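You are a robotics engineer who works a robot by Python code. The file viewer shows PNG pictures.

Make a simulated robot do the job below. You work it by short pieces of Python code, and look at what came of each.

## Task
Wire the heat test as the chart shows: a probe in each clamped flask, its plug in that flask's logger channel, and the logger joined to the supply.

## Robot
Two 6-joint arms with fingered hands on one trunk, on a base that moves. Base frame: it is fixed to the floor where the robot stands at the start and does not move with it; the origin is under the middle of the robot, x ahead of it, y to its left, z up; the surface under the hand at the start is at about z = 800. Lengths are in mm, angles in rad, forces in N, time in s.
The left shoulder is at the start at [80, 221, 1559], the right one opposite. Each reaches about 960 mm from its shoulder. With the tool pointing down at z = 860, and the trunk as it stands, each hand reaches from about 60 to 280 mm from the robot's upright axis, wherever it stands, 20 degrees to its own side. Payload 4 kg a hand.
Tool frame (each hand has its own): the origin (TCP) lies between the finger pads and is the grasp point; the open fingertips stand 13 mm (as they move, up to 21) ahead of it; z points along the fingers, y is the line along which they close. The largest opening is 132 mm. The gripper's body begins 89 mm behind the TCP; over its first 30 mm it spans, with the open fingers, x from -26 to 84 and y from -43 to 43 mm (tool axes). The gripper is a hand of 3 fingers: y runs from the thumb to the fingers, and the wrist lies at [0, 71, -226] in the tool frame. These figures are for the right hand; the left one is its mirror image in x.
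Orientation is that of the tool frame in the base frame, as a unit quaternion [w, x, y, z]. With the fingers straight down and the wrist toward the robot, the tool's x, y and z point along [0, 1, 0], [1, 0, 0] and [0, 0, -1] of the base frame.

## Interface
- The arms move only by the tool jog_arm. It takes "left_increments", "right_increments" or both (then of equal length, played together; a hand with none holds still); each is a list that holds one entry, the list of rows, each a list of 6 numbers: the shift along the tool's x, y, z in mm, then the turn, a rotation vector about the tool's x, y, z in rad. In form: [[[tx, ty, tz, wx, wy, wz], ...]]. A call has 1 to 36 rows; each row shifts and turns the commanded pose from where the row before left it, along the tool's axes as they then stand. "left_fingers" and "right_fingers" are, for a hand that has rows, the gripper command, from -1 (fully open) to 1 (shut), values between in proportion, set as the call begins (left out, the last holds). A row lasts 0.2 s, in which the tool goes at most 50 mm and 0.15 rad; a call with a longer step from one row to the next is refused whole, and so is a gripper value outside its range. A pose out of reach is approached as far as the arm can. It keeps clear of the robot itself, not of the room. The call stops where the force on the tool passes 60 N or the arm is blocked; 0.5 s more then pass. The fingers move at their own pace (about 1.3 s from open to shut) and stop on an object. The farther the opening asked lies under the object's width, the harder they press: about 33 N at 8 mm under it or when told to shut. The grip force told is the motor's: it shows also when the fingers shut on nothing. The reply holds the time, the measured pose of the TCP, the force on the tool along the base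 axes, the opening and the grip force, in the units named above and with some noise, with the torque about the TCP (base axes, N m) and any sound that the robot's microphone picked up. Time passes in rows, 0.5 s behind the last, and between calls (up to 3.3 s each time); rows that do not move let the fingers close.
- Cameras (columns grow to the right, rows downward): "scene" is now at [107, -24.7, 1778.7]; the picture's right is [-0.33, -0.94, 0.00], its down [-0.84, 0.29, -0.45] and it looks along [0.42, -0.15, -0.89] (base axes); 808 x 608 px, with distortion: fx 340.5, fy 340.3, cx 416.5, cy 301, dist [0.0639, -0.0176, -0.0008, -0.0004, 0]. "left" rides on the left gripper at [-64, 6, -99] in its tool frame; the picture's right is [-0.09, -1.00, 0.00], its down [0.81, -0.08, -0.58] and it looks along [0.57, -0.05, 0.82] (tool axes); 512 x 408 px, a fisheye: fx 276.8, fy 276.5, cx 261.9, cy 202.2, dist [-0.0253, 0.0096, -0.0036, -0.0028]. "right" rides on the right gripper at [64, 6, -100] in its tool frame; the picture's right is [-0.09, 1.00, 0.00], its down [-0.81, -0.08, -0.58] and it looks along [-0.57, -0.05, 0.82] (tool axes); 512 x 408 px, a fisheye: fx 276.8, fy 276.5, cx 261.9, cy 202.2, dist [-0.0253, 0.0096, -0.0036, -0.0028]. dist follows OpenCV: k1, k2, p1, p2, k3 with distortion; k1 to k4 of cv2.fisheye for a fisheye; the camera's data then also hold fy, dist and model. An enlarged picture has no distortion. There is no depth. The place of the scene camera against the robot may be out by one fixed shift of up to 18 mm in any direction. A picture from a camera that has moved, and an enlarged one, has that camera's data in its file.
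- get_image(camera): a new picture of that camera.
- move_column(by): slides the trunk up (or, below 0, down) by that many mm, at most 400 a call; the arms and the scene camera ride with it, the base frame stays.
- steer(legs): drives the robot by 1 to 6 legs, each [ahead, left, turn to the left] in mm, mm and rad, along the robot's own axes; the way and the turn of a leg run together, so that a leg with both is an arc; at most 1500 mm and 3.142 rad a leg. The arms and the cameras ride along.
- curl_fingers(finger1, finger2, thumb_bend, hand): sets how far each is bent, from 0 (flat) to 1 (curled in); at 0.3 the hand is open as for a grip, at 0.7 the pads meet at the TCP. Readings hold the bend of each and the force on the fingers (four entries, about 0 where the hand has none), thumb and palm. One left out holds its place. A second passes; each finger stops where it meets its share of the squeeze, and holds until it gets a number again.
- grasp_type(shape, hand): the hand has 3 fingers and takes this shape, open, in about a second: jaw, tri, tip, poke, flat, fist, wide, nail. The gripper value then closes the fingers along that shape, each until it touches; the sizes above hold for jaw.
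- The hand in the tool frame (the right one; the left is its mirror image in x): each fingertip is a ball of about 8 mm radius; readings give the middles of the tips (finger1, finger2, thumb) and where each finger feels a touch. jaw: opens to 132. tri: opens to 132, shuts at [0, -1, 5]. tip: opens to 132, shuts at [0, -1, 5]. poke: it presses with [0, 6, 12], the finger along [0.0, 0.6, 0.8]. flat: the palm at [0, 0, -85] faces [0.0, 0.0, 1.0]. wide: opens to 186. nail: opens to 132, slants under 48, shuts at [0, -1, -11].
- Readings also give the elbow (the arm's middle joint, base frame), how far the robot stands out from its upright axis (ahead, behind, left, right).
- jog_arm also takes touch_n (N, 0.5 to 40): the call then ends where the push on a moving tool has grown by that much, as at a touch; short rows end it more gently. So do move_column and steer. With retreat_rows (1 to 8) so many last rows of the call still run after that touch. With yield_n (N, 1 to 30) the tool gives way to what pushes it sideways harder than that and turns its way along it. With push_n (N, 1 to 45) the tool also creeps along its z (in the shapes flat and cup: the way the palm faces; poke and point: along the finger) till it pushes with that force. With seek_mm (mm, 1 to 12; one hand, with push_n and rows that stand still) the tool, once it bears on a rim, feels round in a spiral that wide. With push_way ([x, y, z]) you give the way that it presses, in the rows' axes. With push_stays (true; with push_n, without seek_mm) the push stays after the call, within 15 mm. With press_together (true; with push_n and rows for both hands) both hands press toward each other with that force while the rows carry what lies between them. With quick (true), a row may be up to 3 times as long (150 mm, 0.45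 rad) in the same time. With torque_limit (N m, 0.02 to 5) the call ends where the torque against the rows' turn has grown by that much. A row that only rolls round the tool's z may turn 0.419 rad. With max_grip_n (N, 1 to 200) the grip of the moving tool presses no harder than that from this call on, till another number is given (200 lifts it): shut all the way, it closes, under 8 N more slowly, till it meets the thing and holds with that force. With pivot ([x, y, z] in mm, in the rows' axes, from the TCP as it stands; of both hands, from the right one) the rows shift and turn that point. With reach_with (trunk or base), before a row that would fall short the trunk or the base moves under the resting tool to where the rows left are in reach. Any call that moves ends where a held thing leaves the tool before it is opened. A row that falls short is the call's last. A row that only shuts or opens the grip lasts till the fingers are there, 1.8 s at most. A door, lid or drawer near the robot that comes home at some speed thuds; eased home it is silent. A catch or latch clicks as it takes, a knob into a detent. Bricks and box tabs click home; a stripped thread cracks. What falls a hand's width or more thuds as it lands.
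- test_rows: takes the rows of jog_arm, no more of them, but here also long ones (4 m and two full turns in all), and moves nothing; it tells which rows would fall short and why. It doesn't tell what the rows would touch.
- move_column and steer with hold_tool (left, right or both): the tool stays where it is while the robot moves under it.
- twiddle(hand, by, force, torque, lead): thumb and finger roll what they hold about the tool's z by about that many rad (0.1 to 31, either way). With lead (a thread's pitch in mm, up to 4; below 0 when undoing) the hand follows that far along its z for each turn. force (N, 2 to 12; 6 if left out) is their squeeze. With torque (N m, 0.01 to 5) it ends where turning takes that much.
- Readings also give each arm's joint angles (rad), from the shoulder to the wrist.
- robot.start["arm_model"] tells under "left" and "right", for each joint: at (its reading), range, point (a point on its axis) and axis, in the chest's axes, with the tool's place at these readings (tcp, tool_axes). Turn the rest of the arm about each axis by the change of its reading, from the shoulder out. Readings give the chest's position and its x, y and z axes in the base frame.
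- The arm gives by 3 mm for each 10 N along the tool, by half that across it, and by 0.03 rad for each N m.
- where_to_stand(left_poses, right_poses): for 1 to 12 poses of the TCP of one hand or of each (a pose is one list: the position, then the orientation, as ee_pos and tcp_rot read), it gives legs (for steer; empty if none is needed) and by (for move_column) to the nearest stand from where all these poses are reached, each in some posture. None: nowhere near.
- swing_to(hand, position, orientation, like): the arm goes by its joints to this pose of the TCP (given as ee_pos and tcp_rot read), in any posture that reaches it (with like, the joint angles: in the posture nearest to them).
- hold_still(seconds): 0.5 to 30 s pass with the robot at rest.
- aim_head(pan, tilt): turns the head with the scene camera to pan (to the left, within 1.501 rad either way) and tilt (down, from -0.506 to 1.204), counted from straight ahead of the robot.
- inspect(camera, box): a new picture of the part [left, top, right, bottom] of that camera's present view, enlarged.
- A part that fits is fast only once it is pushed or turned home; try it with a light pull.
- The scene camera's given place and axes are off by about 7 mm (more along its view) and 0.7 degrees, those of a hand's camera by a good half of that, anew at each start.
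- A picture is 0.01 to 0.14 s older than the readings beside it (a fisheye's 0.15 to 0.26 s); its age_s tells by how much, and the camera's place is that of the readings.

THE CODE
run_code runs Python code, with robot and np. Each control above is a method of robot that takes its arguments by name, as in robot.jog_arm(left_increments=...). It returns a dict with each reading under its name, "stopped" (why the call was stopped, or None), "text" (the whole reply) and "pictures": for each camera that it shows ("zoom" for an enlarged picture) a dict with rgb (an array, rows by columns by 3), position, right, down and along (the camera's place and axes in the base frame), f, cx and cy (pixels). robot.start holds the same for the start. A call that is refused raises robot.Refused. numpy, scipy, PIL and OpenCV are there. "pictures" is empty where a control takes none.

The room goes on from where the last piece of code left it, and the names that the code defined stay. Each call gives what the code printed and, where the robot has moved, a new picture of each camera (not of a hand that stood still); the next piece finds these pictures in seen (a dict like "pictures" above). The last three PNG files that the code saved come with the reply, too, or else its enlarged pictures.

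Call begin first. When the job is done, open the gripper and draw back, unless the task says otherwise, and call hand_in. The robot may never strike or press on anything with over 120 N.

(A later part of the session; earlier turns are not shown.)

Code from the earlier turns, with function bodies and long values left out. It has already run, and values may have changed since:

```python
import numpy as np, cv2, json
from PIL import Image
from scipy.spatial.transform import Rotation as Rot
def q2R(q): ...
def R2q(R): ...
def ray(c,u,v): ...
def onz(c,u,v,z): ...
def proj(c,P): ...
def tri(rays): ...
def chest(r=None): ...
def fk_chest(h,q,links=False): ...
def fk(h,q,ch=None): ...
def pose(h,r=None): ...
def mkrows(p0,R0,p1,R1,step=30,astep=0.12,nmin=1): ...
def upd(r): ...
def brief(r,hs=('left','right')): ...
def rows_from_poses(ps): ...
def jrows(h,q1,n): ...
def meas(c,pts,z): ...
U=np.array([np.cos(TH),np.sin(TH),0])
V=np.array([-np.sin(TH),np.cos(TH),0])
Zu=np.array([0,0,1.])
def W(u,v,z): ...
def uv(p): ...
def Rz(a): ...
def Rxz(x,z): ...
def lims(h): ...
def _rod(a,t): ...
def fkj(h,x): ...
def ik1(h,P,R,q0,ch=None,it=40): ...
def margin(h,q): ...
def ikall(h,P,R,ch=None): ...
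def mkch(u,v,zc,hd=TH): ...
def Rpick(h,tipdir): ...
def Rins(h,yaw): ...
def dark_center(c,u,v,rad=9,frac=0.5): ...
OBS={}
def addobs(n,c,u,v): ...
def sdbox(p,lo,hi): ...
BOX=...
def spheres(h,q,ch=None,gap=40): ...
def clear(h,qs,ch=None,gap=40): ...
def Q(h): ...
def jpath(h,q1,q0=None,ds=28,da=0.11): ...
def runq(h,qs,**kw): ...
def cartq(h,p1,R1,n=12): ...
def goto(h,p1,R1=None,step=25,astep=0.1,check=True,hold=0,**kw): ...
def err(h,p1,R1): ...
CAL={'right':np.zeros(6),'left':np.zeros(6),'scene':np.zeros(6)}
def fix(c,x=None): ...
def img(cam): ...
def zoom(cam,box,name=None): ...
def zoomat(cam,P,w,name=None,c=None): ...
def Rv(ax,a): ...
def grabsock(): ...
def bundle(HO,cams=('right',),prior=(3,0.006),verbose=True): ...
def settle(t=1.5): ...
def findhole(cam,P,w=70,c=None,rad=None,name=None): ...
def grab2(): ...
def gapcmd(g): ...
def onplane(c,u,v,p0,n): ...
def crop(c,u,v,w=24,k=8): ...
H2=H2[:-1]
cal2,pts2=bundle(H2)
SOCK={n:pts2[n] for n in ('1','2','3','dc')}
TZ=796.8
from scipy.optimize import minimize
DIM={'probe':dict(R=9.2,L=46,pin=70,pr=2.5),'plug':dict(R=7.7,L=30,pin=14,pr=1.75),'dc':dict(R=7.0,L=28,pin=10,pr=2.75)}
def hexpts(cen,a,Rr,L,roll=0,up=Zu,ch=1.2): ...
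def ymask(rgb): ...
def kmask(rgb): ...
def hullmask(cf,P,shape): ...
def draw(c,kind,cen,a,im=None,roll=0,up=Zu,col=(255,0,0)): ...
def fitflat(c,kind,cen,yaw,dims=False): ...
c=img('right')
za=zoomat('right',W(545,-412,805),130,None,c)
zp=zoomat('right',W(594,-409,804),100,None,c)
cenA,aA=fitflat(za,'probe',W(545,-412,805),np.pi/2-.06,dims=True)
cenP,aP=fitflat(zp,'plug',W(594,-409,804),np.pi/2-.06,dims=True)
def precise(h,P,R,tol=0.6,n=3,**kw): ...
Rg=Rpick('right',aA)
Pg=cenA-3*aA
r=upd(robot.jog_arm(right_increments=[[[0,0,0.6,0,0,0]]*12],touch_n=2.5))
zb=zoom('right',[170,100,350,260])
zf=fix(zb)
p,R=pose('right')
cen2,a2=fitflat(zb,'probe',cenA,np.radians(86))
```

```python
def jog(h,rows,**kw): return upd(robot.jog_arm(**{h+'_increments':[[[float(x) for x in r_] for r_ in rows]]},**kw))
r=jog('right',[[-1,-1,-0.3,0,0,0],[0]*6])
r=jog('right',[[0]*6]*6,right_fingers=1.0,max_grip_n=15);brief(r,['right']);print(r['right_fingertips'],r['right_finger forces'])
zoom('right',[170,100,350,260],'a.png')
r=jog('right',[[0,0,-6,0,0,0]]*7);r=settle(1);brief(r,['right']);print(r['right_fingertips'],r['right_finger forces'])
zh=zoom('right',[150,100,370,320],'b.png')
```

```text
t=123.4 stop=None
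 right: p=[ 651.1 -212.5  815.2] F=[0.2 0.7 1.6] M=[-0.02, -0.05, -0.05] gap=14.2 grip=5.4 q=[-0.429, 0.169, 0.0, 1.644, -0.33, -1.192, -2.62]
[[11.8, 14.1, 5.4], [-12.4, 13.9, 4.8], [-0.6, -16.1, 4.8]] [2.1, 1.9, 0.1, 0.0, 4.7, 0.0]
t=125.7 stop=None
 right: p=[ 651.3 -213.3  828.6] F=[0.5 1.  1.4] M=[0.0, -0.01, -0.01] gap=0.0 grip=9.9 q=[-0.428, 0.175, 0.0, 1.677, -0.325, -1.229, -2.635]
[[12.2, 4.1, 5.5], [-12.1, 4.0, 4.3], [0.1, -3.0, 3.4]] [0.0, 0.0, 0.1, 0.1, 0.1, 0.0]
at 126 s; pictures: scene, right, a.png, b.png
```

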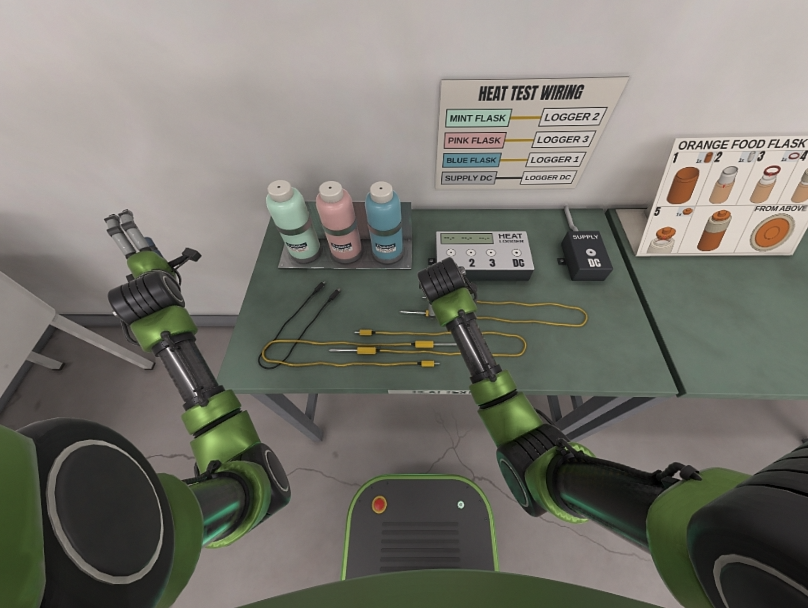

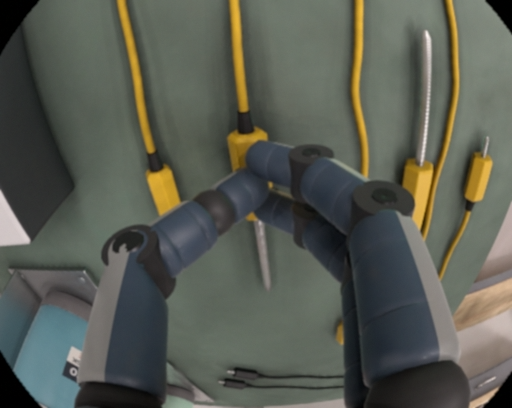

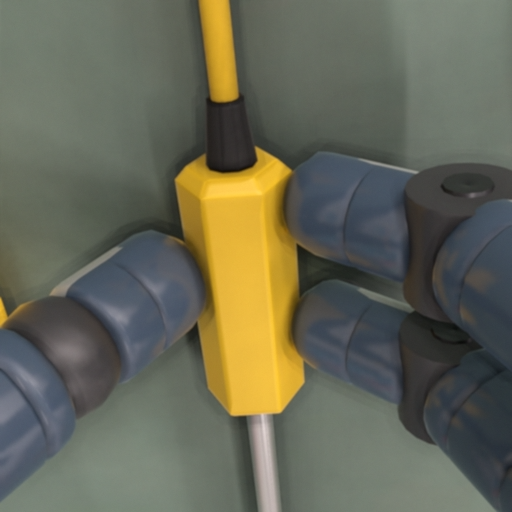

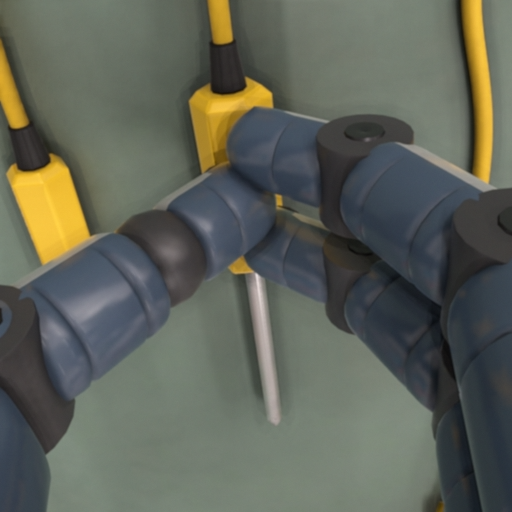

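```python
p,R=pose('right');r=goto('right',p+[0,0,35],R)
r=upd(robot.grasp_type(shape='nail',hand='right'))
r=jog('right',[[0]*6]*6,right_fingers=gapcmd(29));r=settle(1);print(r['right_fingertips'],r['right_finger_gap'])
zn=zoom('right',[130,90,390,300],'a.png');p,R=pose('right');im=zn['rgb'].copy();zf=fix(zn)
for x,col in ((12,(255,0,0)),(0,(0,255,255))):
    for y in range(10,61,10):
        for zz in range(-40,21,10):
            u,v=proj(zf,p+R@[x,y if x else -y,zz])[0];cv2.circle(im,(int(u),int(v)),3 if zz==0 else 1,col,-1)
Image.fromarray(cv2.resize(im,None,fx=1.6,fy=1.6,interpolation=cv2.INTER_CUBIC)).save('a.png')
```

```text
[[11.8, 21.8, -11.0], [-11.7, 22.1, -10.6], [0.3, -22.8, -11.6]] 29.5
at 132 s; pictures: scene, right, a.png
```

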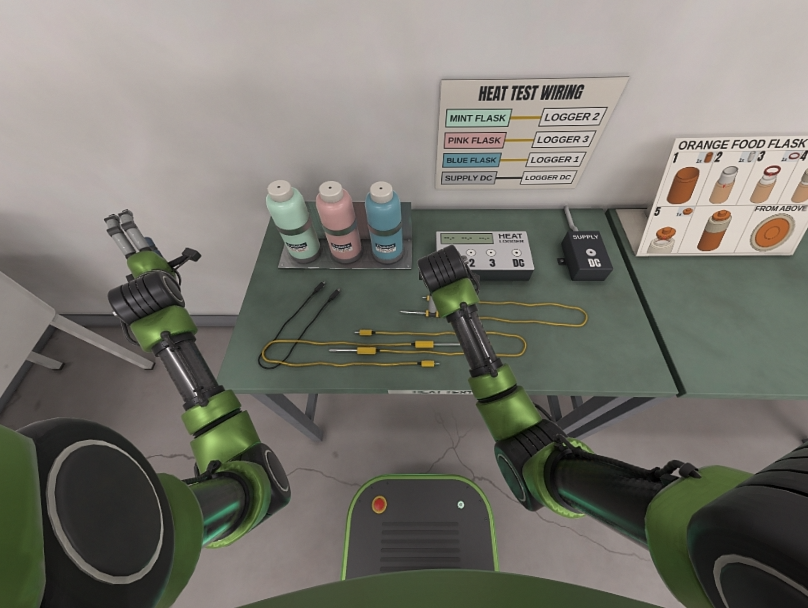

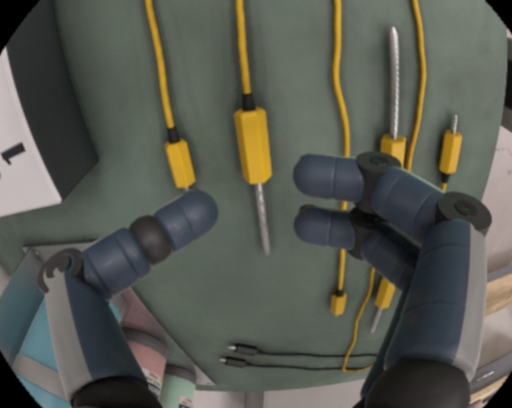

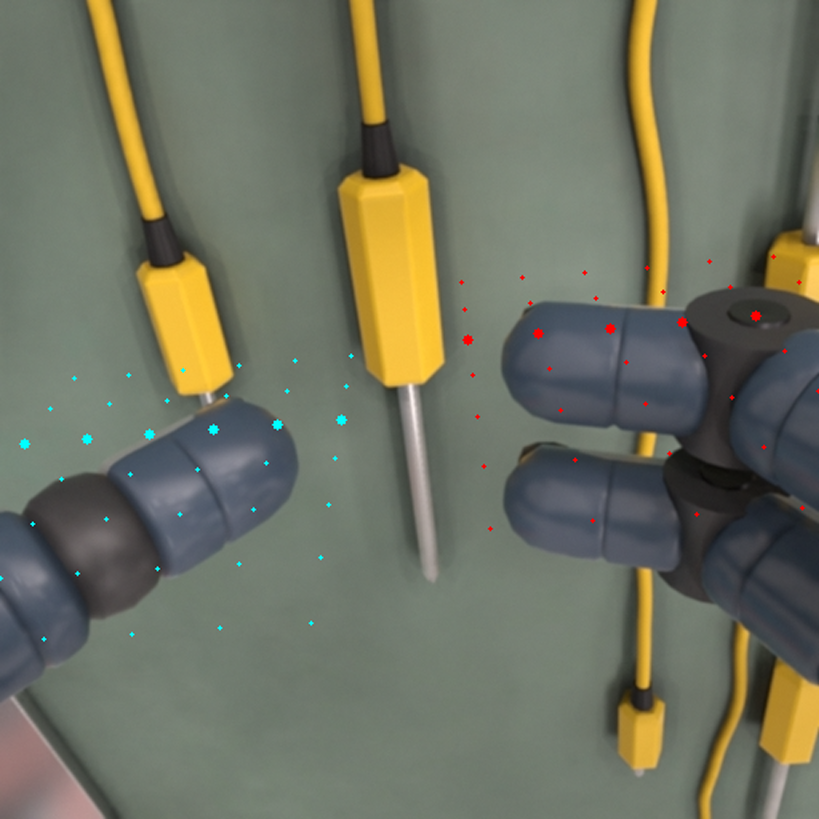

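```python
za=zoomat('right',cenA,130);cenA,aA=fitflat(za,'probe',cenA,np.radians(86))
Rg=Rpick('right',aA);Pg=cenA-2*aA;Pg[2]=825
r=precise('right',Pg,Rg);print(err('right',Pg,Rg))
r=jog('right',[[0,0,1.2,0,0,0]]*30,touch_n=2.5);print(r['stopped']);r=settle(.6);print(err('right',Pg,Rg),uv(pose('right')[0]),r['right_finger forces'])
zoom('right',[170,110,350,280],'a.png')
r=jog('right',[[0]*6]*4,push_n=3);brief(r,['right']);print(r['right_finger forces'])
r=jog('right',[[0]*6]*8,push_n=3,right_fingers=1.0,max_grip_n=8);brief(r,['right']);print(r['right_fingertips'],r['right_finger forces'])
zoom('right',[170,110,350,280],'b.png')
r=jog('right',[[0,0,-5,0,0,0]]*6);print(r['stopped']);r=settle(1);brief(r,['right']);print(r['right_fingertips'],r['right_finger forces'])
zh=zoom('right',[170,110,350,280],'c.png')
```

```text
probe cen [ 547.19 -413.14  804.77] yaw 86.6 R,L 9.2 46 misfit 0.051
(array([0.44, 0.26, 0.2 ]), array([ 2.,  3., -7.]))
stopped in row 25 (right hand): the force on the tool changed by as much as was asked; the commanded pose now lies on the row's line, as far along as the tool got
(array([  1.19,  -0.32, -25.6 ]), array([ 2.,  3., -7.])) [ 548.27 -415.46  799.4 ] [0.0, 0.0, 0.0, 0.0, 1.7, 0.1]
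t=141.3 stop=None
 right: p=[ 654.6 -210.8  799.5] F=[-0.9  0.4  2.4] M=[0.02, -0.04, 0.02] gap=29.0 grip=0.0 q=[-0.428, 0.176, 0.0, 1.587, -0.339, -1.145, -2.606]
[0.0, 0.0, 0.0, 0.0, 2.2, 0.0]
t=144.5 stop=None
 right: p=[ 655.3 -211.2  797.9] F=[-0.1  0.8  3.8] M=[0.01, -0.02, -0.01] gap=14.6 grip=8.3 q=[-0.426, 0.178, 0.0, 1.583, -0.337, -1.143, -2.606]
[[12.0, 14.9, -10.8], [-12.8, 13.6, -10.6], [-0.1, -15.2, -13.1]] [3.7, 3.7, 0.1, 0.0, 8.3, 0.1]
None
t=147.1 stop=None
 right: p=[ 655.1 -211.5  826.8] F=[ 0.8  0.4 -1. ] M=[-0.01, 0.01, -0.01] gap=14.2 grip=7.8 q=[-0.428, 0.185, 0.0, 1.656, -0.326, -1.222, -2.634]
[[12.0, 14.9, -10.8], [-12.8, 13.6, -10.6], [-0.1, -15.2, -13.1]] [2.8, 2.9, 0.0, 0.1, 5.3, 0.0]
at 147 s; pictures: scene, right, a.png, b.png, c.png
```

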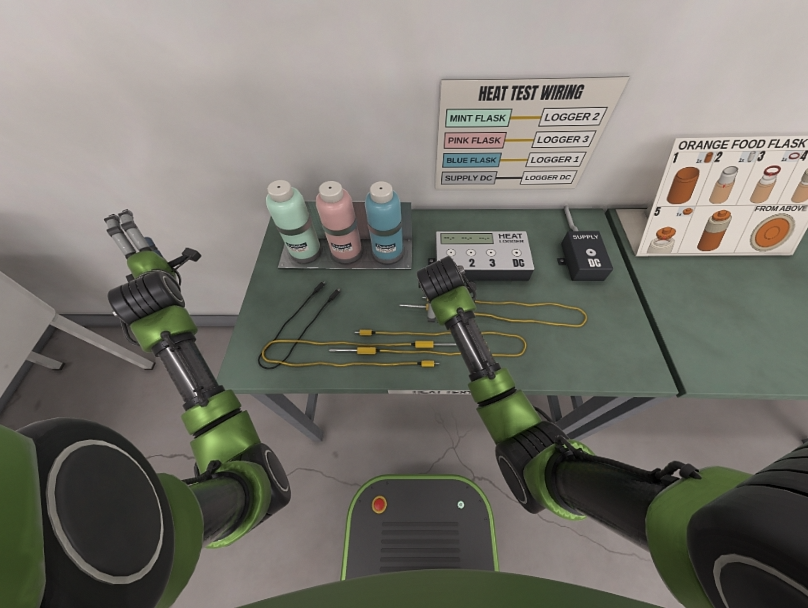

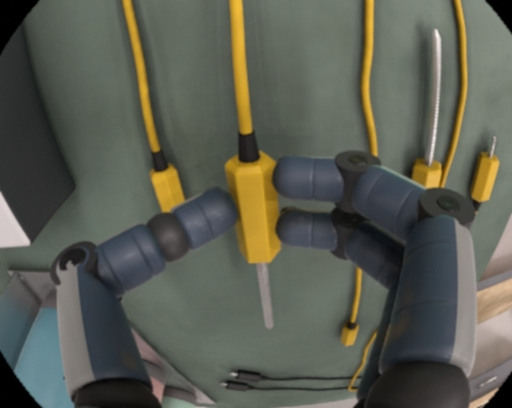

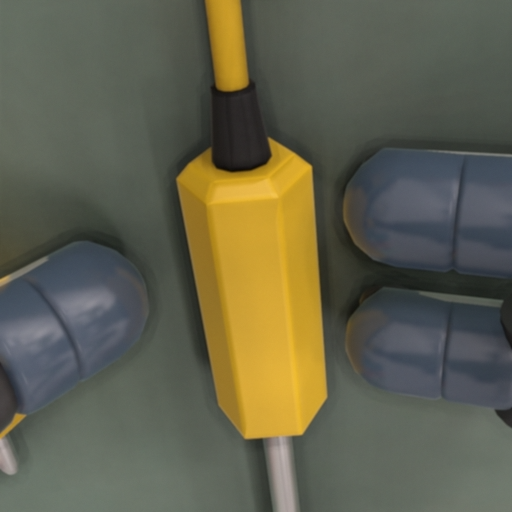

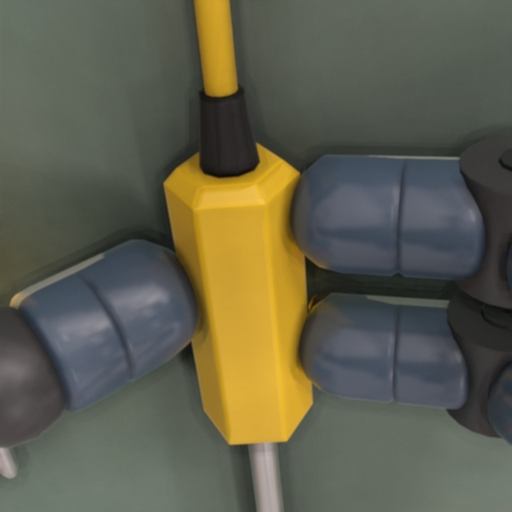

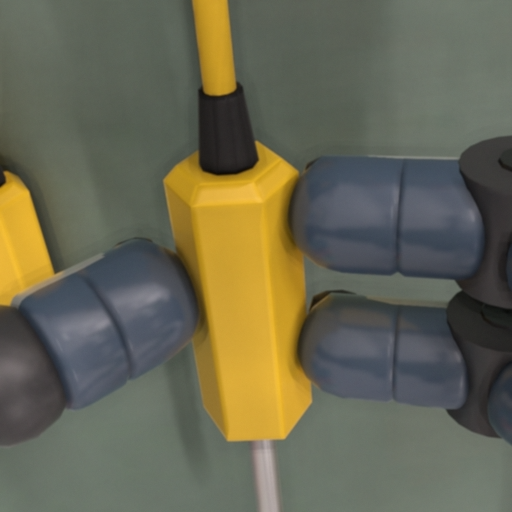

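```python
r=jog('right',[[0,0,6,0,0,0]]*3)
ims=[]
for g in (14,22):
    r=jog('right',[[0]*6]*8,right_fingers=1.0,max_grip_n=g);r=settle(1);brief(r,['right']);print(r['right_fingertips'],r['right_finger forces'])
    ims.append(zoom('right',[150,120,370,340])['rgb'])
Image.fromarray(np.hstack(ims)).save('a.png')
```

```text
t=150.6 stop=None
 right: p=[ 654.9 -210.7  808.9] F=[0.7 0.3 0.5] M=[-0.02, 0.02, 0.04] gap=13.2 grip=14.0 q=[-0.426, 0.182, 0.0, 1.607, -0.332, -1.173, -2.616]
[[11.6, 14.6, -9.9], [-12.8, 13.6, -10.6], [-0.1, -15.2, -13.1]] [5.2, 5.1, 0.0, 0.1, 9.8, 0.0]
t=153.3 stop=None
 right: p=[ 654.9 -210.7  808.9] F=[ 0.4  0.  -0.4] M=[0.04, 0.01, 0.01] gap=10.7 grip=21.6 q=[-0.426, 0.182, 0.0, 1.607, -0.332, -1.173, -2.616]
[[11.9, 13.7, -10.5], [-12.3, 12.6, -11.2], [0.4, -11.9, -14.1]] [8.9, 8.8, 0.0, 0.0, 16.4, 0.0]
at 153 s; pictures: scene, right, a.png
```

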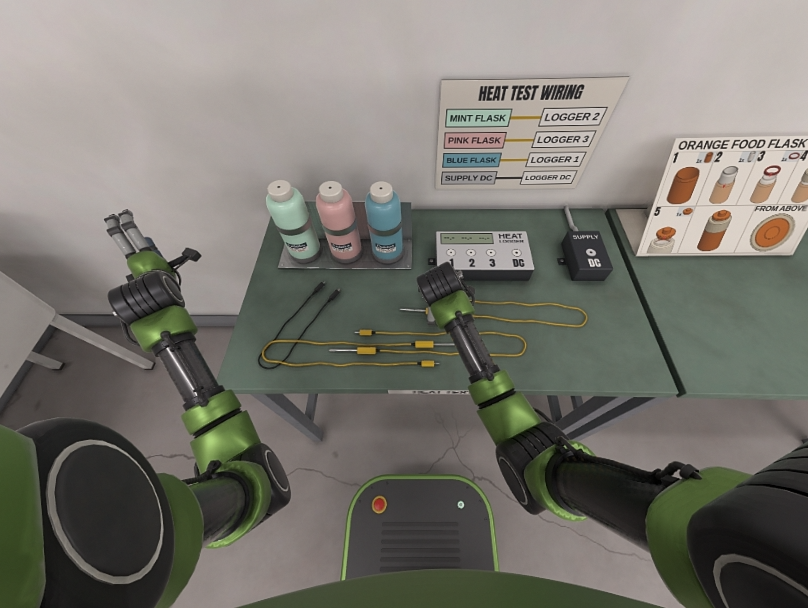

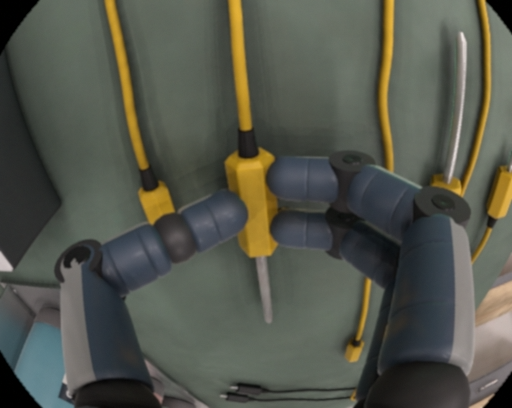

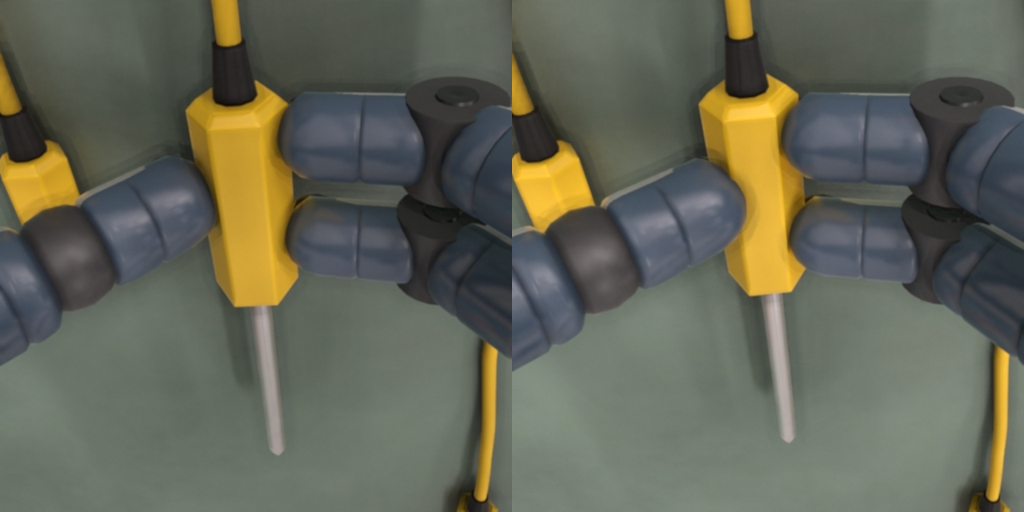

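```python
ims=[]
for t in (5,10):
    r=settle(t);brief(r,['right']);print(r['right_fingertips'],r['right_finger forces'])
    ims.append(zoom('right',[150,120,370,340])['rgb'])
Image.fromarray(np.hstack(ims)).save('a.png');print(r['text'])
```

```text
t=158.3 stop=None
 right: p=[ 655.  -210.7  808.9] F=[0.4 0.8 0. ] M=[-0.02, -0.03, 0.01] gap=9.0 grip=22.1 q=[-0.426, 0.182, 0.0, 1.607, -0.332, -1.173, -2.616]
[[11.6, 12.7, -10.7], [-12.4, 12.0, -12.6], [-0.2, -12.5, -12.6]] [9.8, 9.5, 0.0, 0.0, 18.2, 0.0]
t=168.3 stop=None
 right: p=[ 654.9 -210.7  808.9] F=[ 0.4 -0.7  0. ] M=[-0.01, -0.04, -0.04] gap=9.0 grip=22.4 q=[-0.426, 0.182, 0.0, 1.607, -0.332, -1.173, -2.616]
[[11.6, 12.7, -10.7], [-12.4, 12.0, -12.6], [-0.2, -12.5, -12.6]] [9.9, 9.5, 0.0, 0.1, 18.1, 0.0]
time_s: 168.3
left_ee_pos: [496.3, 389.8, 1054.8]
left_tcp_rot: [0.235, 0.206, 0.63, 0.711]
left_ft_force: [-0.6, 0.6, 0.3]
left_mean force: [-0.06, 0.0, 0.01]
left_moment: [-0.02, 0.04, 0.0]
left_finger_gap: 59.3
left_gripper_force: 0.1
left_shape: jaw
left_bend: [0.52, 0.52, 0.52]
left_finger forces: [0.0, 0.0, 0.1, 0.0, 0.1, 0.0]
left_fingertips: [[-12.3, 36.8, 6.2], [12.3, 37.2, 5.5], [-0.2, -38.7, 4.2]]
left_joint angles: [0.599, 0.105, 0.0, 1.894, 0.002, -1.002, 0.002]
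left_elbow: [163.5, -63.1, 991.4]
right_ee_pos: [654.9, -210.7, 808.9]
right_tcp_rot: [0.0, 0.796, -0.605, -0.002]
right_ft_force: [0.4, -0.7, 0.0]
right_mean force: [0.09, -0.01, -0.25]
right_moment: [-0.01, -0.04, -0.04]
right_finger_gap: 9.0
right_gripper_force: 22.4
right_shape: nail
right_bend: [0.73, 0.73, 0.55]
right_finger forces: [9.9, 9.5, 0.0, 0.1, 18.1, 0.0]
right_fingertips: [[11.6, 12.7, -10.7], [-12.4, 12.0, -12.6], [-0.2, -12.5, -12.6]]
right_touch: [[10.8, 7.6, -4.6], [-12.5, 7.0, -4.9], [0.3, -7.0, -10.3]]
right_joint angles: [-0.426, 0.182, 0.0, 1.607, -0.332, -1.173, -2.616]
right_elbow: [341.8, -466.2, 998.6]
trunk travel left (down, up): [-612.0, 228.0]
robot x, y, heading: [111.5, -357.3, 0.334]
stands out: [631.0, 290.0, 603.0, 314.0]
chest position: [117.2, -355.9, 1360.3]
chest axes: [[0.9436, 0.331, -0.0021], [-0.331, 0.9436, -0.0009], [0.0017, 0.0016, 1.0]]
head pan, tilt: [0.0, 1.0]
at 168 s; pictures: scene, a.png
```

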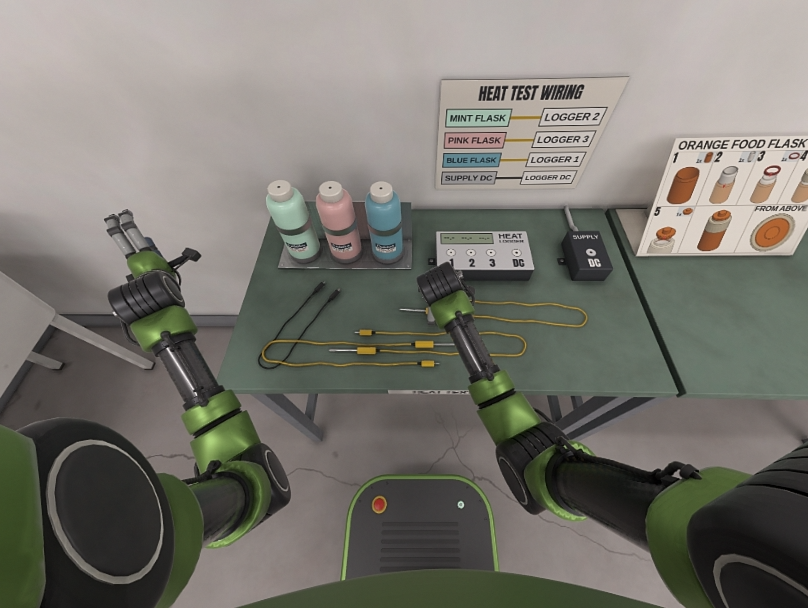

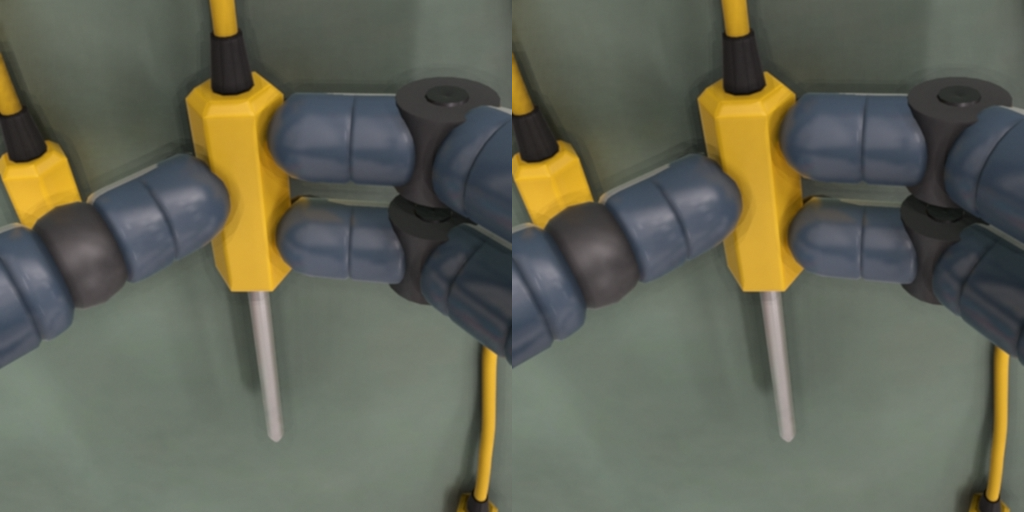

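```python
TZ=797.
BOX['table']=([335,-2200,740],[950,110,797]);BOX['flasks']=([712,-330,797],[850,5,1032]);BOX['logger']=([660,-675,797],[795,-425,855]);BOX['supply']=([660,-890,797],[790,-790,858])
p,R=pose('right')
r=goto('right',p+[0,0,110],R,step=15);brief(r,['right'])
P1=W(610,-330,1160);R1=Rins('right',0)
q1=ik1('right',P1,R1,[-0.3,0.3,0,1.7,0.8,-0.7,0.8])[0];print(q1)
qs=jpath('right',q1,ds=18,da=0.08);print(len(qs),clear('right',qs,gap=15))
for q in qs[::4]:
    P,R,_=fk('right',q);print(uv(P).round(),'tip',uv(P+R@[-96,0,-6]).round(),'x',uv(R[:,0]),'z',uv(R[:,2]))
```

```text
t=170.5 stop=None
 right: p=[ 654.4 -211.5  918.1] F=[-0.6  0.1  0. ] M=[0.0, 0.01, 0.01] gap=9.5 grip=22.1 q=[-0.424, 0.253, 0.0, 1.843, -0.305, -1.463, -2.717]
[-0.55  0.09  0.    2.1   0.25 -0.64  1.37]
57 {}
[ 544. -416.  921.] tip [ 551. -320.  927.] x [-0.07 -1.   -0.  ] z [ 0.  0. -1.]
[ 552. -372.  930.] tip [ 575. -284.  960.] x [-0.24 -0.94 -0.26] z [ 0.07  0.25 -0.97]
[ 562. -332.  949.] tip [ 597. -259. 1001.] x [-0.38 -0.78 -0.5 ] z [ 0.16  0.47 -0.87]
[ 572. -297.  976.] tip [ 617. -248. 1046.] x [-0.48 -0.55 -0.68] z [ 0.26  0.65 -0.71]
[ 583. -271. 1010.] tip [ 633. -251. 1089.] x [-0.55 -0.26 -0.79] z [ 0.36  0.78 -0.51]
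[ 592. -255. 1047.] tip [ 646. -264. 1126.] x [-0.59  0.04 -0.8 ] z [ 0.46  0.84 -0.3 ]
[ 600. -249. 1085.] tip [ 655. -287. 1154.] x [-0.61  0.34 -0.72] z [ 0.55  0.83 -0.08]
[ 607. -252. 1119.] tip [ 661. -313. 1170.] x [-0.6   0.59 -0.54] z [0.64 0.76 0.11]
[ 612. -263. 1148.] tip [ 663. -340. 1174.] x [-0.57  0.77 -0.29] z [0.72 0.64 0.26]
[ 616. -278. 1169.] tip [ 662. -363. 1167.] x [-0.53  0.85  0.  ] z [0.79 0.49 0.36]
[ 619. -295. 1181.] tip [ 658. -378. 1150.] x [-0.46  0.83  0.3 ] z [0.86 0.33 0.39]
[ 620. -312. 1185.] tip [ 650. -382. 1127.] x [-0.37  0.72  0.58] z [0.92 0.19 0.35]
[ 619. -324. 1181.] tip [ 639. -375. 1102.] x [-0.27  0.53  0.81] z [0.96 0.08 0.27]
[ 616. -331. 1172.] tip [ 624. -357. 1080.] x [-0.14  0.28  0.95] z [0.99 0.01 0.14]
[ 610. -330. 1160.] tip [ 604. -330. 1064.] x [-0.  0.  1.] z [ 1.  0. -0.]
at 170 s; pictures: scene, right
```

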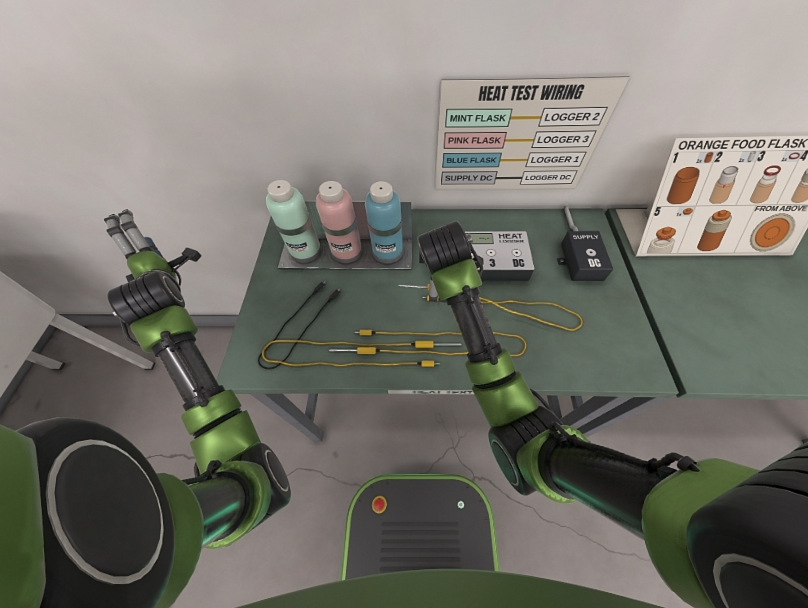

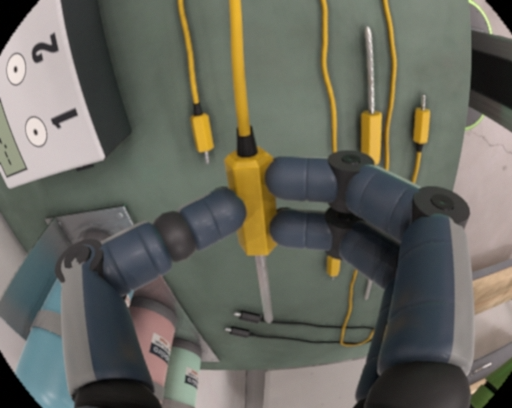

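```python
ims=[]
for a,b in ((0,24),(24,40),(40,56)):
    r=runq('right',qs[a:b+1]);r=settle(1);brief(r,['right'])
    if r['right_finger_gap']<4:break
    ims.append(zoom('scene',[280,90,620,345])['rgb'])
for i,im in enumerate(ims): Image.fromarray(im).save('abc'[i]+'.png')
```

```text
t=176.7 stop=None
 right: p=[ 652.8  -34.  1080.7] F=[-0.9  0.3 -0.6] M=[-0.01, 0.01, 0.02] gap=9.5 grip=21.8 q=[-0.483, 0.183, 0.0, 1.953, -0.065, -1.094, -0.925]
t=181.4 stop=None
 right: p=[ 686.   -73.3 1177.7] F=[ 0.8  0.9 -0.8] M=[-0.01, -0.04, 0.02] gap=9.5 grip=22.1 q=[-0.52, 0.136, 0.0, 2.03, 0.089, -0.866, 0.239]
t=186.1 stop=None
 right: p=[ 686.5 -107.4 1157. ] F=[ 0.  -0.1 -1.3] M=[0.0, -0.03, 0.01] gap=8.9 grip=22.0 q=[-0.553, 0.089, 0.0, 2.103, 0.25, -0.635, 1.365]
at 186 s; pictures: scene, right, a.png, b.png, c.png
```

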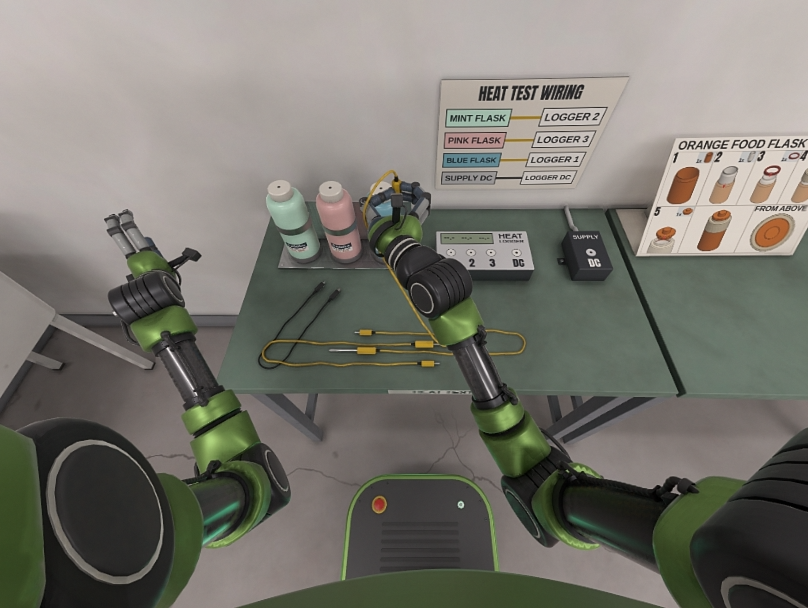

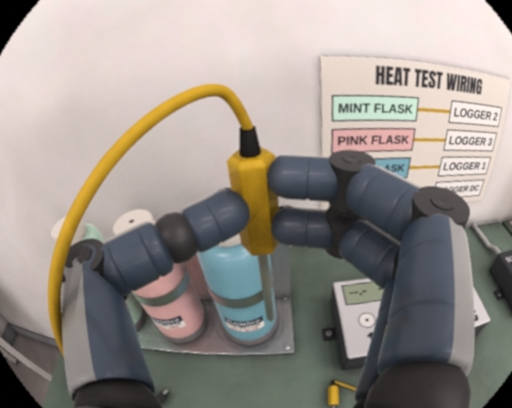

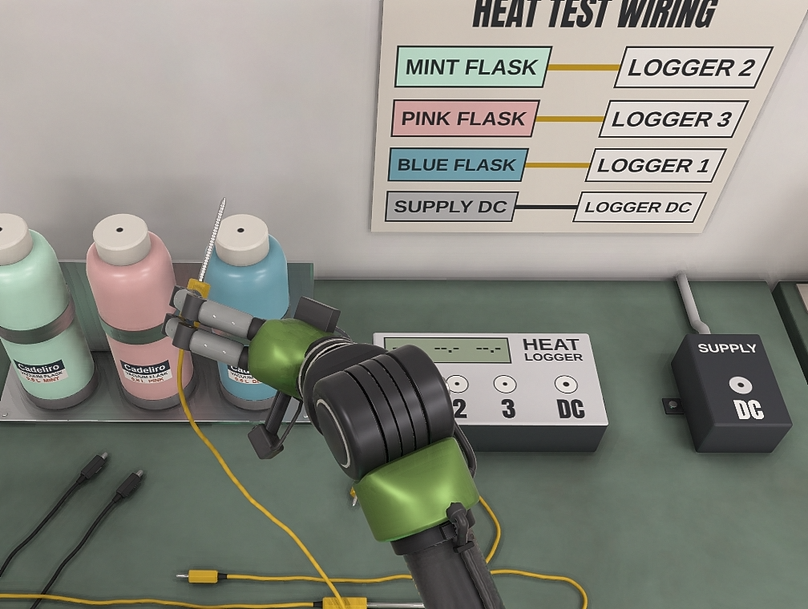

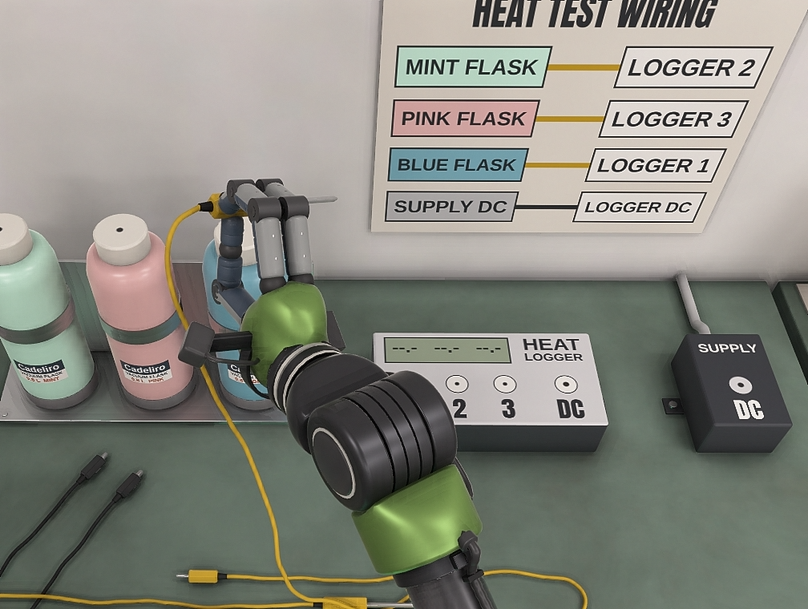

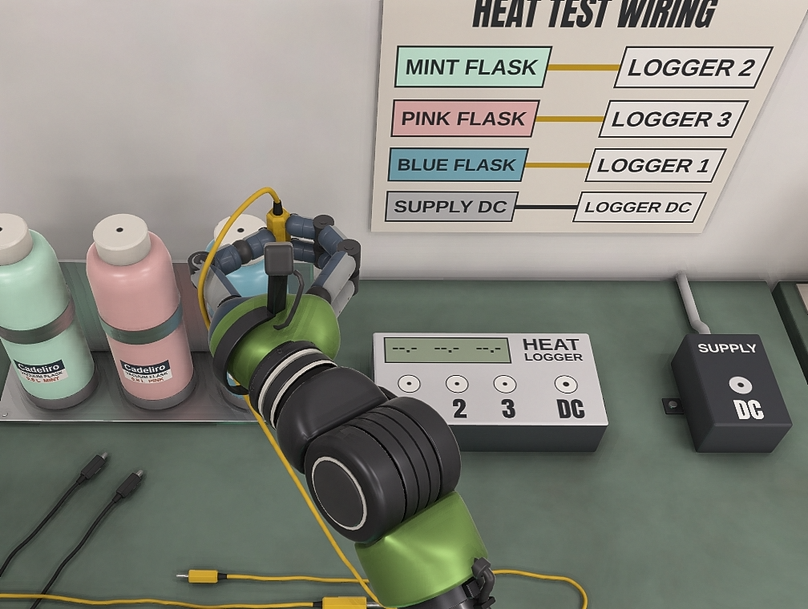

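```python
CAMT={'right':(np.array([64,6,-100.]),np.array([[-0.09,1,0],[-0.81,-0.08,-0.58],[-0.57,-0.05,0.82]]).T),
      'left':(np.array([-64,6,-99.]),np.array([[-0.09,-1,0],[0.81,-0.08,-0.58],[0.57,-0.05,0.82]]).T)}
CAMT['left']=(CAMT['left'][0],np.array([[0.09,-1,0],[0.81,0.08,-0.58],[0.57,0.05,0.82]]).T) if False else CAMT['left']
def armdist(qa,qb,ch=None):
    A=spheres('left',qa,ch,gap=130);B=spheres('right',qb,ch,gap=30)
    return min(np.linalg.norm(p-p2)-r_-r2 for _,p,r_ in A for _,p2,r2 in B)
def viewposes(h,campos,target,q0=None,up=12,n=24,other=None):
    q0=Q(h) if q0 is None else q0;t,M=CAMT[h];u_,_,vt=np.linalg.svd(M);M=u_@vt
    d=(target-campos)/np.linalg.norm(target-campos);out=[]
    b=Rxz(np.cross(d,Zu),d)
    for roll in np.linspace(-np.pi,np.pi,n,endpoint=False):
        Rc=b@Rz(roll)@Rv([1,0,0],-np.radians(up));Rt=Rc@M.T;P=campos-Rt@t
        for seed in (q0,[0,0.4,0,1.5,0,-1,0],[0,0.4,0,1.5,0,-1,2],[0,0.4,0,1.5,0,-1,-2]):
            q,e=ik1(h,P,Rt,seed,it=25)
            if e<1 and margin(h,q)>0.12 and q[5]<-0.25:
                cl=clear(h,[q],gap=130);cm=min([v[0] for v in cl.values()]+[80])
                out.append((round(float(np.degrees(roll))),q,round(margin(h,q),2),cm,uv(P).round()));break
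    return out
for o in viewposes('left',W(620,0,1190),W(755,-283,1070)): print(o,round(armdist(o[1],Q('right'))))
print(Q('left'))
```

```text
(-180, array([ 0.35,  0.63,  0.  ,  1.83,  0.55, -1.51, -2.57]), 0.43, 80, array([ 670., -104., 1167.])) 119
(-165, array([ 0.36,  0.54,  0.  ,  1.91,  0.65, -1.35, -2.78]), 0.22, 80, array([ 665., -106., 1167.])) 122
(-120, array([ 0.43,  0.33,  0.  ,  1.96,  1.27, -1.04,  2.54]), 0.46, 80, array([ 653., -109., 1158.])) 161
(-105, array([ 0.45,  0.3 ,  0.  ,  1.89,  1.54, -1.08,  2.15]), 0.67, 80, array([ 650., -108., 1154.])) 168
(-90, array([ 0.47,  0.31,  0.  ,  1.8 ,  1.76, -1.2 ,  1.79]), 0.76, 69, array([ 649., -107., 1149.])) 152
(-75, array([ 0.49,  0.34,  0.  ,  1.68,  1.91, -1.38,  1.48]), 0.63, 59, array([ 648., -105., 1144.])) 137
(-60, array([ 0.5 ,  0.4 ,  0.  ,  1.55,  1.99, -1.58,  1.21]), 0.42, 49, array([ 649., -102., 1139.])) 126
(-45, array([ 0.5 ,  0.47,  0.  ,  1.39,  2.  , -1.79,  0.96]), 0.21, 36, array([ 652., -100., 1135.])) 120
(150, array([ 0.34,  0.78,  0.  ,  1.58,  0.47, -1.78, -2.24]), 0.23, 80, array([ 679.,  -99., 1165.])) 130
(165, array([ 0.34,  0.71,  0.  ,  1.71,  0.49, -1.65, -2.4 ]), 0.36, 80, array([ 675., -102., 1166.])) 121
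[ 0.6   0.1   0.    1.89  0.   -1.    0.  ]
at 186 s; pictures: none, as the robot has not moved
```

```python
ql=np.array([0.47,0.31,0,1.8,1.76,-1.2,1.79]);P,R,_=fk('left',ql);ql=ik1('left',P+W(-10,25,25),R,ql)[0]
qs=jpath('left',ql);print(len(qs),clear('left',qs,gap=130),min(armdist(q,Q('right')) for q in qs))
r=runq('left',qs,left_fingers=-1);brief(r,['left'])
r=goto('right',W(715,-283,1160),Rins('right',0),step=15);r=settle(2);brief(r)
FL={'blue':W(759,-282.5,1030.5),'pink':W(760,-163,1029.5),'mint':W(762,-43,1028.5)}
cl_=img('left');cr_=img('right')
zl=zoomat('left',W(730,-283,1095),200,'a.png',cl_);zr=zoomat('right',W(722,-283,1080),170,'b.png',cr_)
```

```text
29 {'flasks': (38, 'kt', 13)} 176.40034721749245
t=193.0 stop=None
 left: p=[ 637.1  131.5 1172.5] F=[-1.1  0.  -0.7] M=[0.0, -0.01, -0.02] gap=130.5 grip=0.1 q=[0.524, 0.347, 0.0, 1.826, 1.766, -1.234, 1.862]
t=197.1 stop=None
 left: p=[ 637.2  131.6 1172.5] F=[ 0.  -0.2  0.3] M=[0.03, 0.01, 0.0] gap=130.5 grip=0.1 q=[0.524, 0.347, 0.0, 1.827, 1.766, -1.234, 1.862]
 right: p=[ 769.5  -31.8 1159.6] F=[0.6 1.2 0.2] M=[-0.03, -0.03, -0.01] gap=8.8 grip=22.0 q=[-0.524, 0.361, 0.0, 1.74, 0.342, -0.555, 1.274]
at 197 s; pictures: scene, right, left, a.png, b.png
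```

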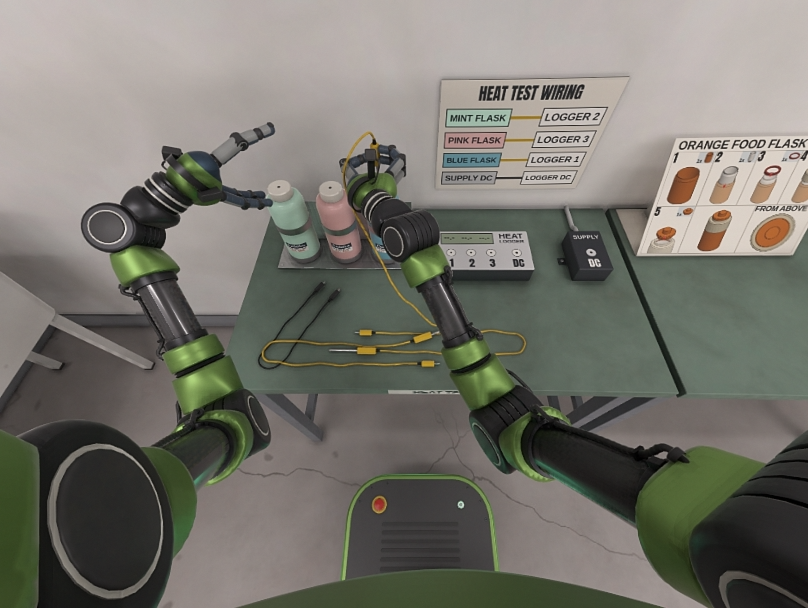

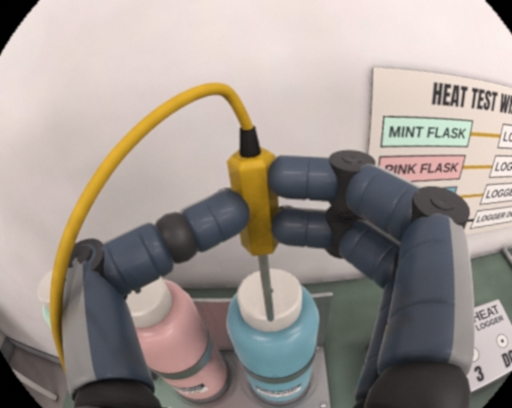

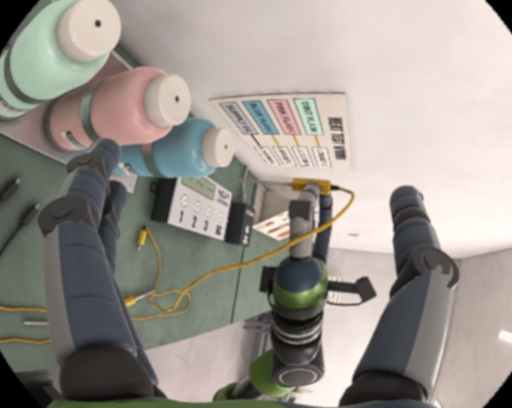

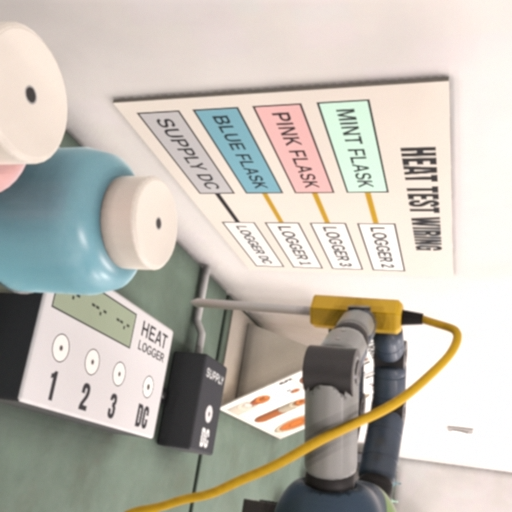

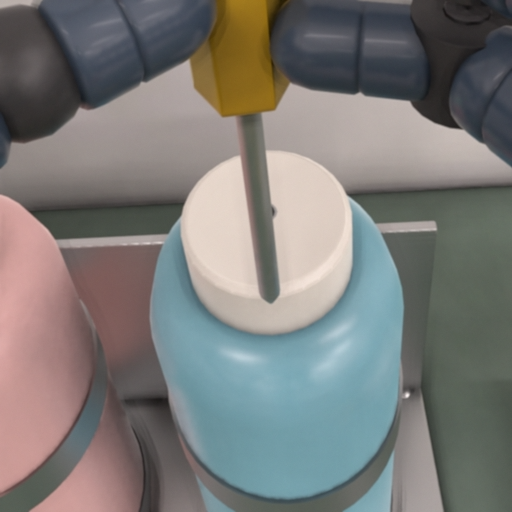

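```python
zoom('left',[100,215,230,345],'a.png')
zl2=zoomat('left',W(725,-283,1100),130,None,cl_);zl3=zoomat('left',W(735,-283,1050),70,None,cl_)
Image.fromarray(np.hstack([zl2['rgb'],zl3['rgb']])).save('b.png')
zr2=zoomat('right',W(715,-283,1090),100,'c.png',cr_)
```

```text
at 197 s; pictures: a.png, b.png, c.png
```

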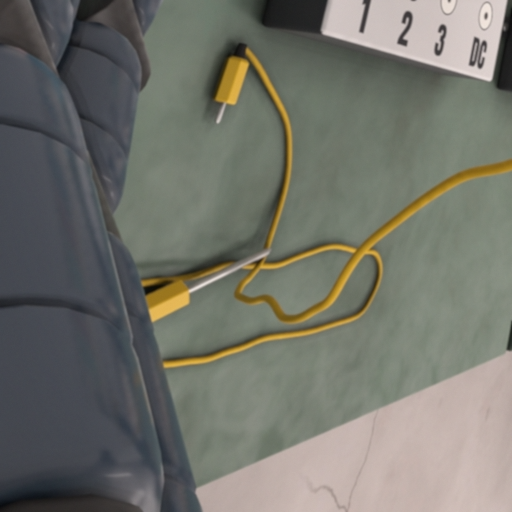

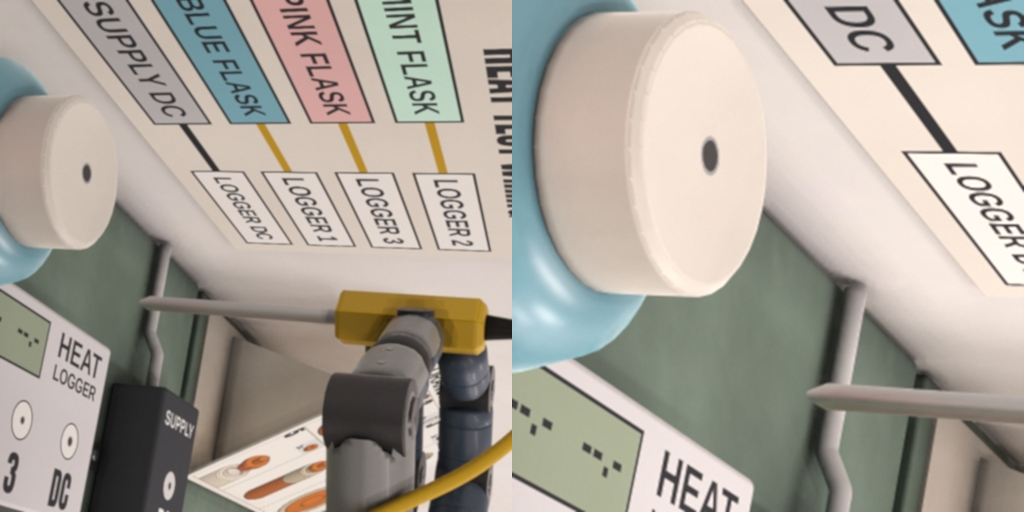

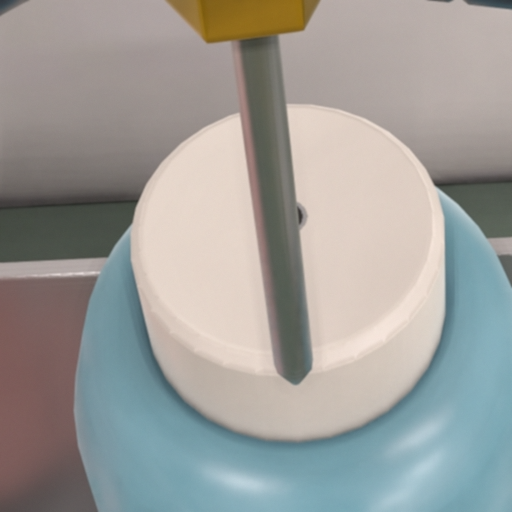

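```python
HL=[];th=[]
for n,P in list(SOCK.items())+list(FL.items()):
    u,v=proj(cl_,P)[0]
    z,u,v,sc=findhole('left',P,w=50 if n not in('mint',) else 70,c=cl_);HL.append((n,z,u,v))
    im=z['rgb'].copy();cv2.drawMarker(im,(int(u),int(v)),(255,0,0),cv2.MARKER_CROSS,60,2);th.append(cv2.resize(im,(170,170)))
HS=[]
for n in ('1','2','3','dc','sup','mint','pink','blue'):
    c,u,v=OBS[n][1];c['cam']='scene'
    if n!='sup':HS.append((n,c,u+.5,v+.5))
Image.fromarray(np.hstack(th)).save('a.png')
HB=H2+HL+HS+[('blue',zr2,290.5,214.5),('tipnow',zr2,297.5,385),('tipnow',zl3,807-512,395)]
cal3,pts3=bundle(HB,cams=('right','left','scene'))
```

```text
right [ 2.71 -0.29  5.69] [ 7.49 -3.33  1.82] sd [0.79 0.86 0.62] [3.43 2.98 2.46]
left [ 2.   -1.03 -0.87] [-0.    5.88  0.42] sd [2.01 2.01 2.75] [3.15 3.23 5.34]
scene [-3.5   7.9   0.37] [-9.13 -5.19  3.16] sd [8.34 8.43 6.03] [7.86 7.7  4.2 ]
1 [ 715.05 -461.75  853.53] [0.45 0.54 0.81]
2 [ 714.12 -517.31  854.07] [0.46 0.53 0.77]
3 [ 713.53 -572.31  854.31] [0.48 0.48 0.74]
blue [ 758.5  -283.52 1035.81] [1.3  0.76 1.55]
dc [ 712.77 -642.13  854.76] [0.55 0.47 0.79]
mint [ 762.28  -42.29 1034.08] [4.15 2.03 5.13]
pinA [ 597.68 -380.93  803.18] [0.62 0.66 1.61]
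pinB [ 407.21 -421.55  805.37] [1.05 0.62 2.34]
pink [ 759.95 -163.12 1035.31] [2.48 1.63 2.67]
tipA [ 551.21 -322.26  806.41] [0.67 2.1  2.55]
tipB [ 456.83 -478.26  804.6 ] [0.58 0.97 2.68]
tipnow [ 711.55 -285.62 1064.02] [1.14 0.78 1.5 ]
[1.3 1.4 1.7 0.5 0.1 0.3 0.7 0.5 0.5 0.4 0.3 1.2 1.6 1.7 1.7 0.9 0.8 0.8
 0.7 1.1 0.7 0.7 0.1 0.2 0.1 0.1 0.2 0.9 1.  1.  1.1 1.2 0.7 0.1 0.3 0.5
 0.3 0.  0.  0.4 0.1 0.1 0.1 0.  0.  0.2 0.3 0.1 0.1]
at 197 s; pictures: a.png
```

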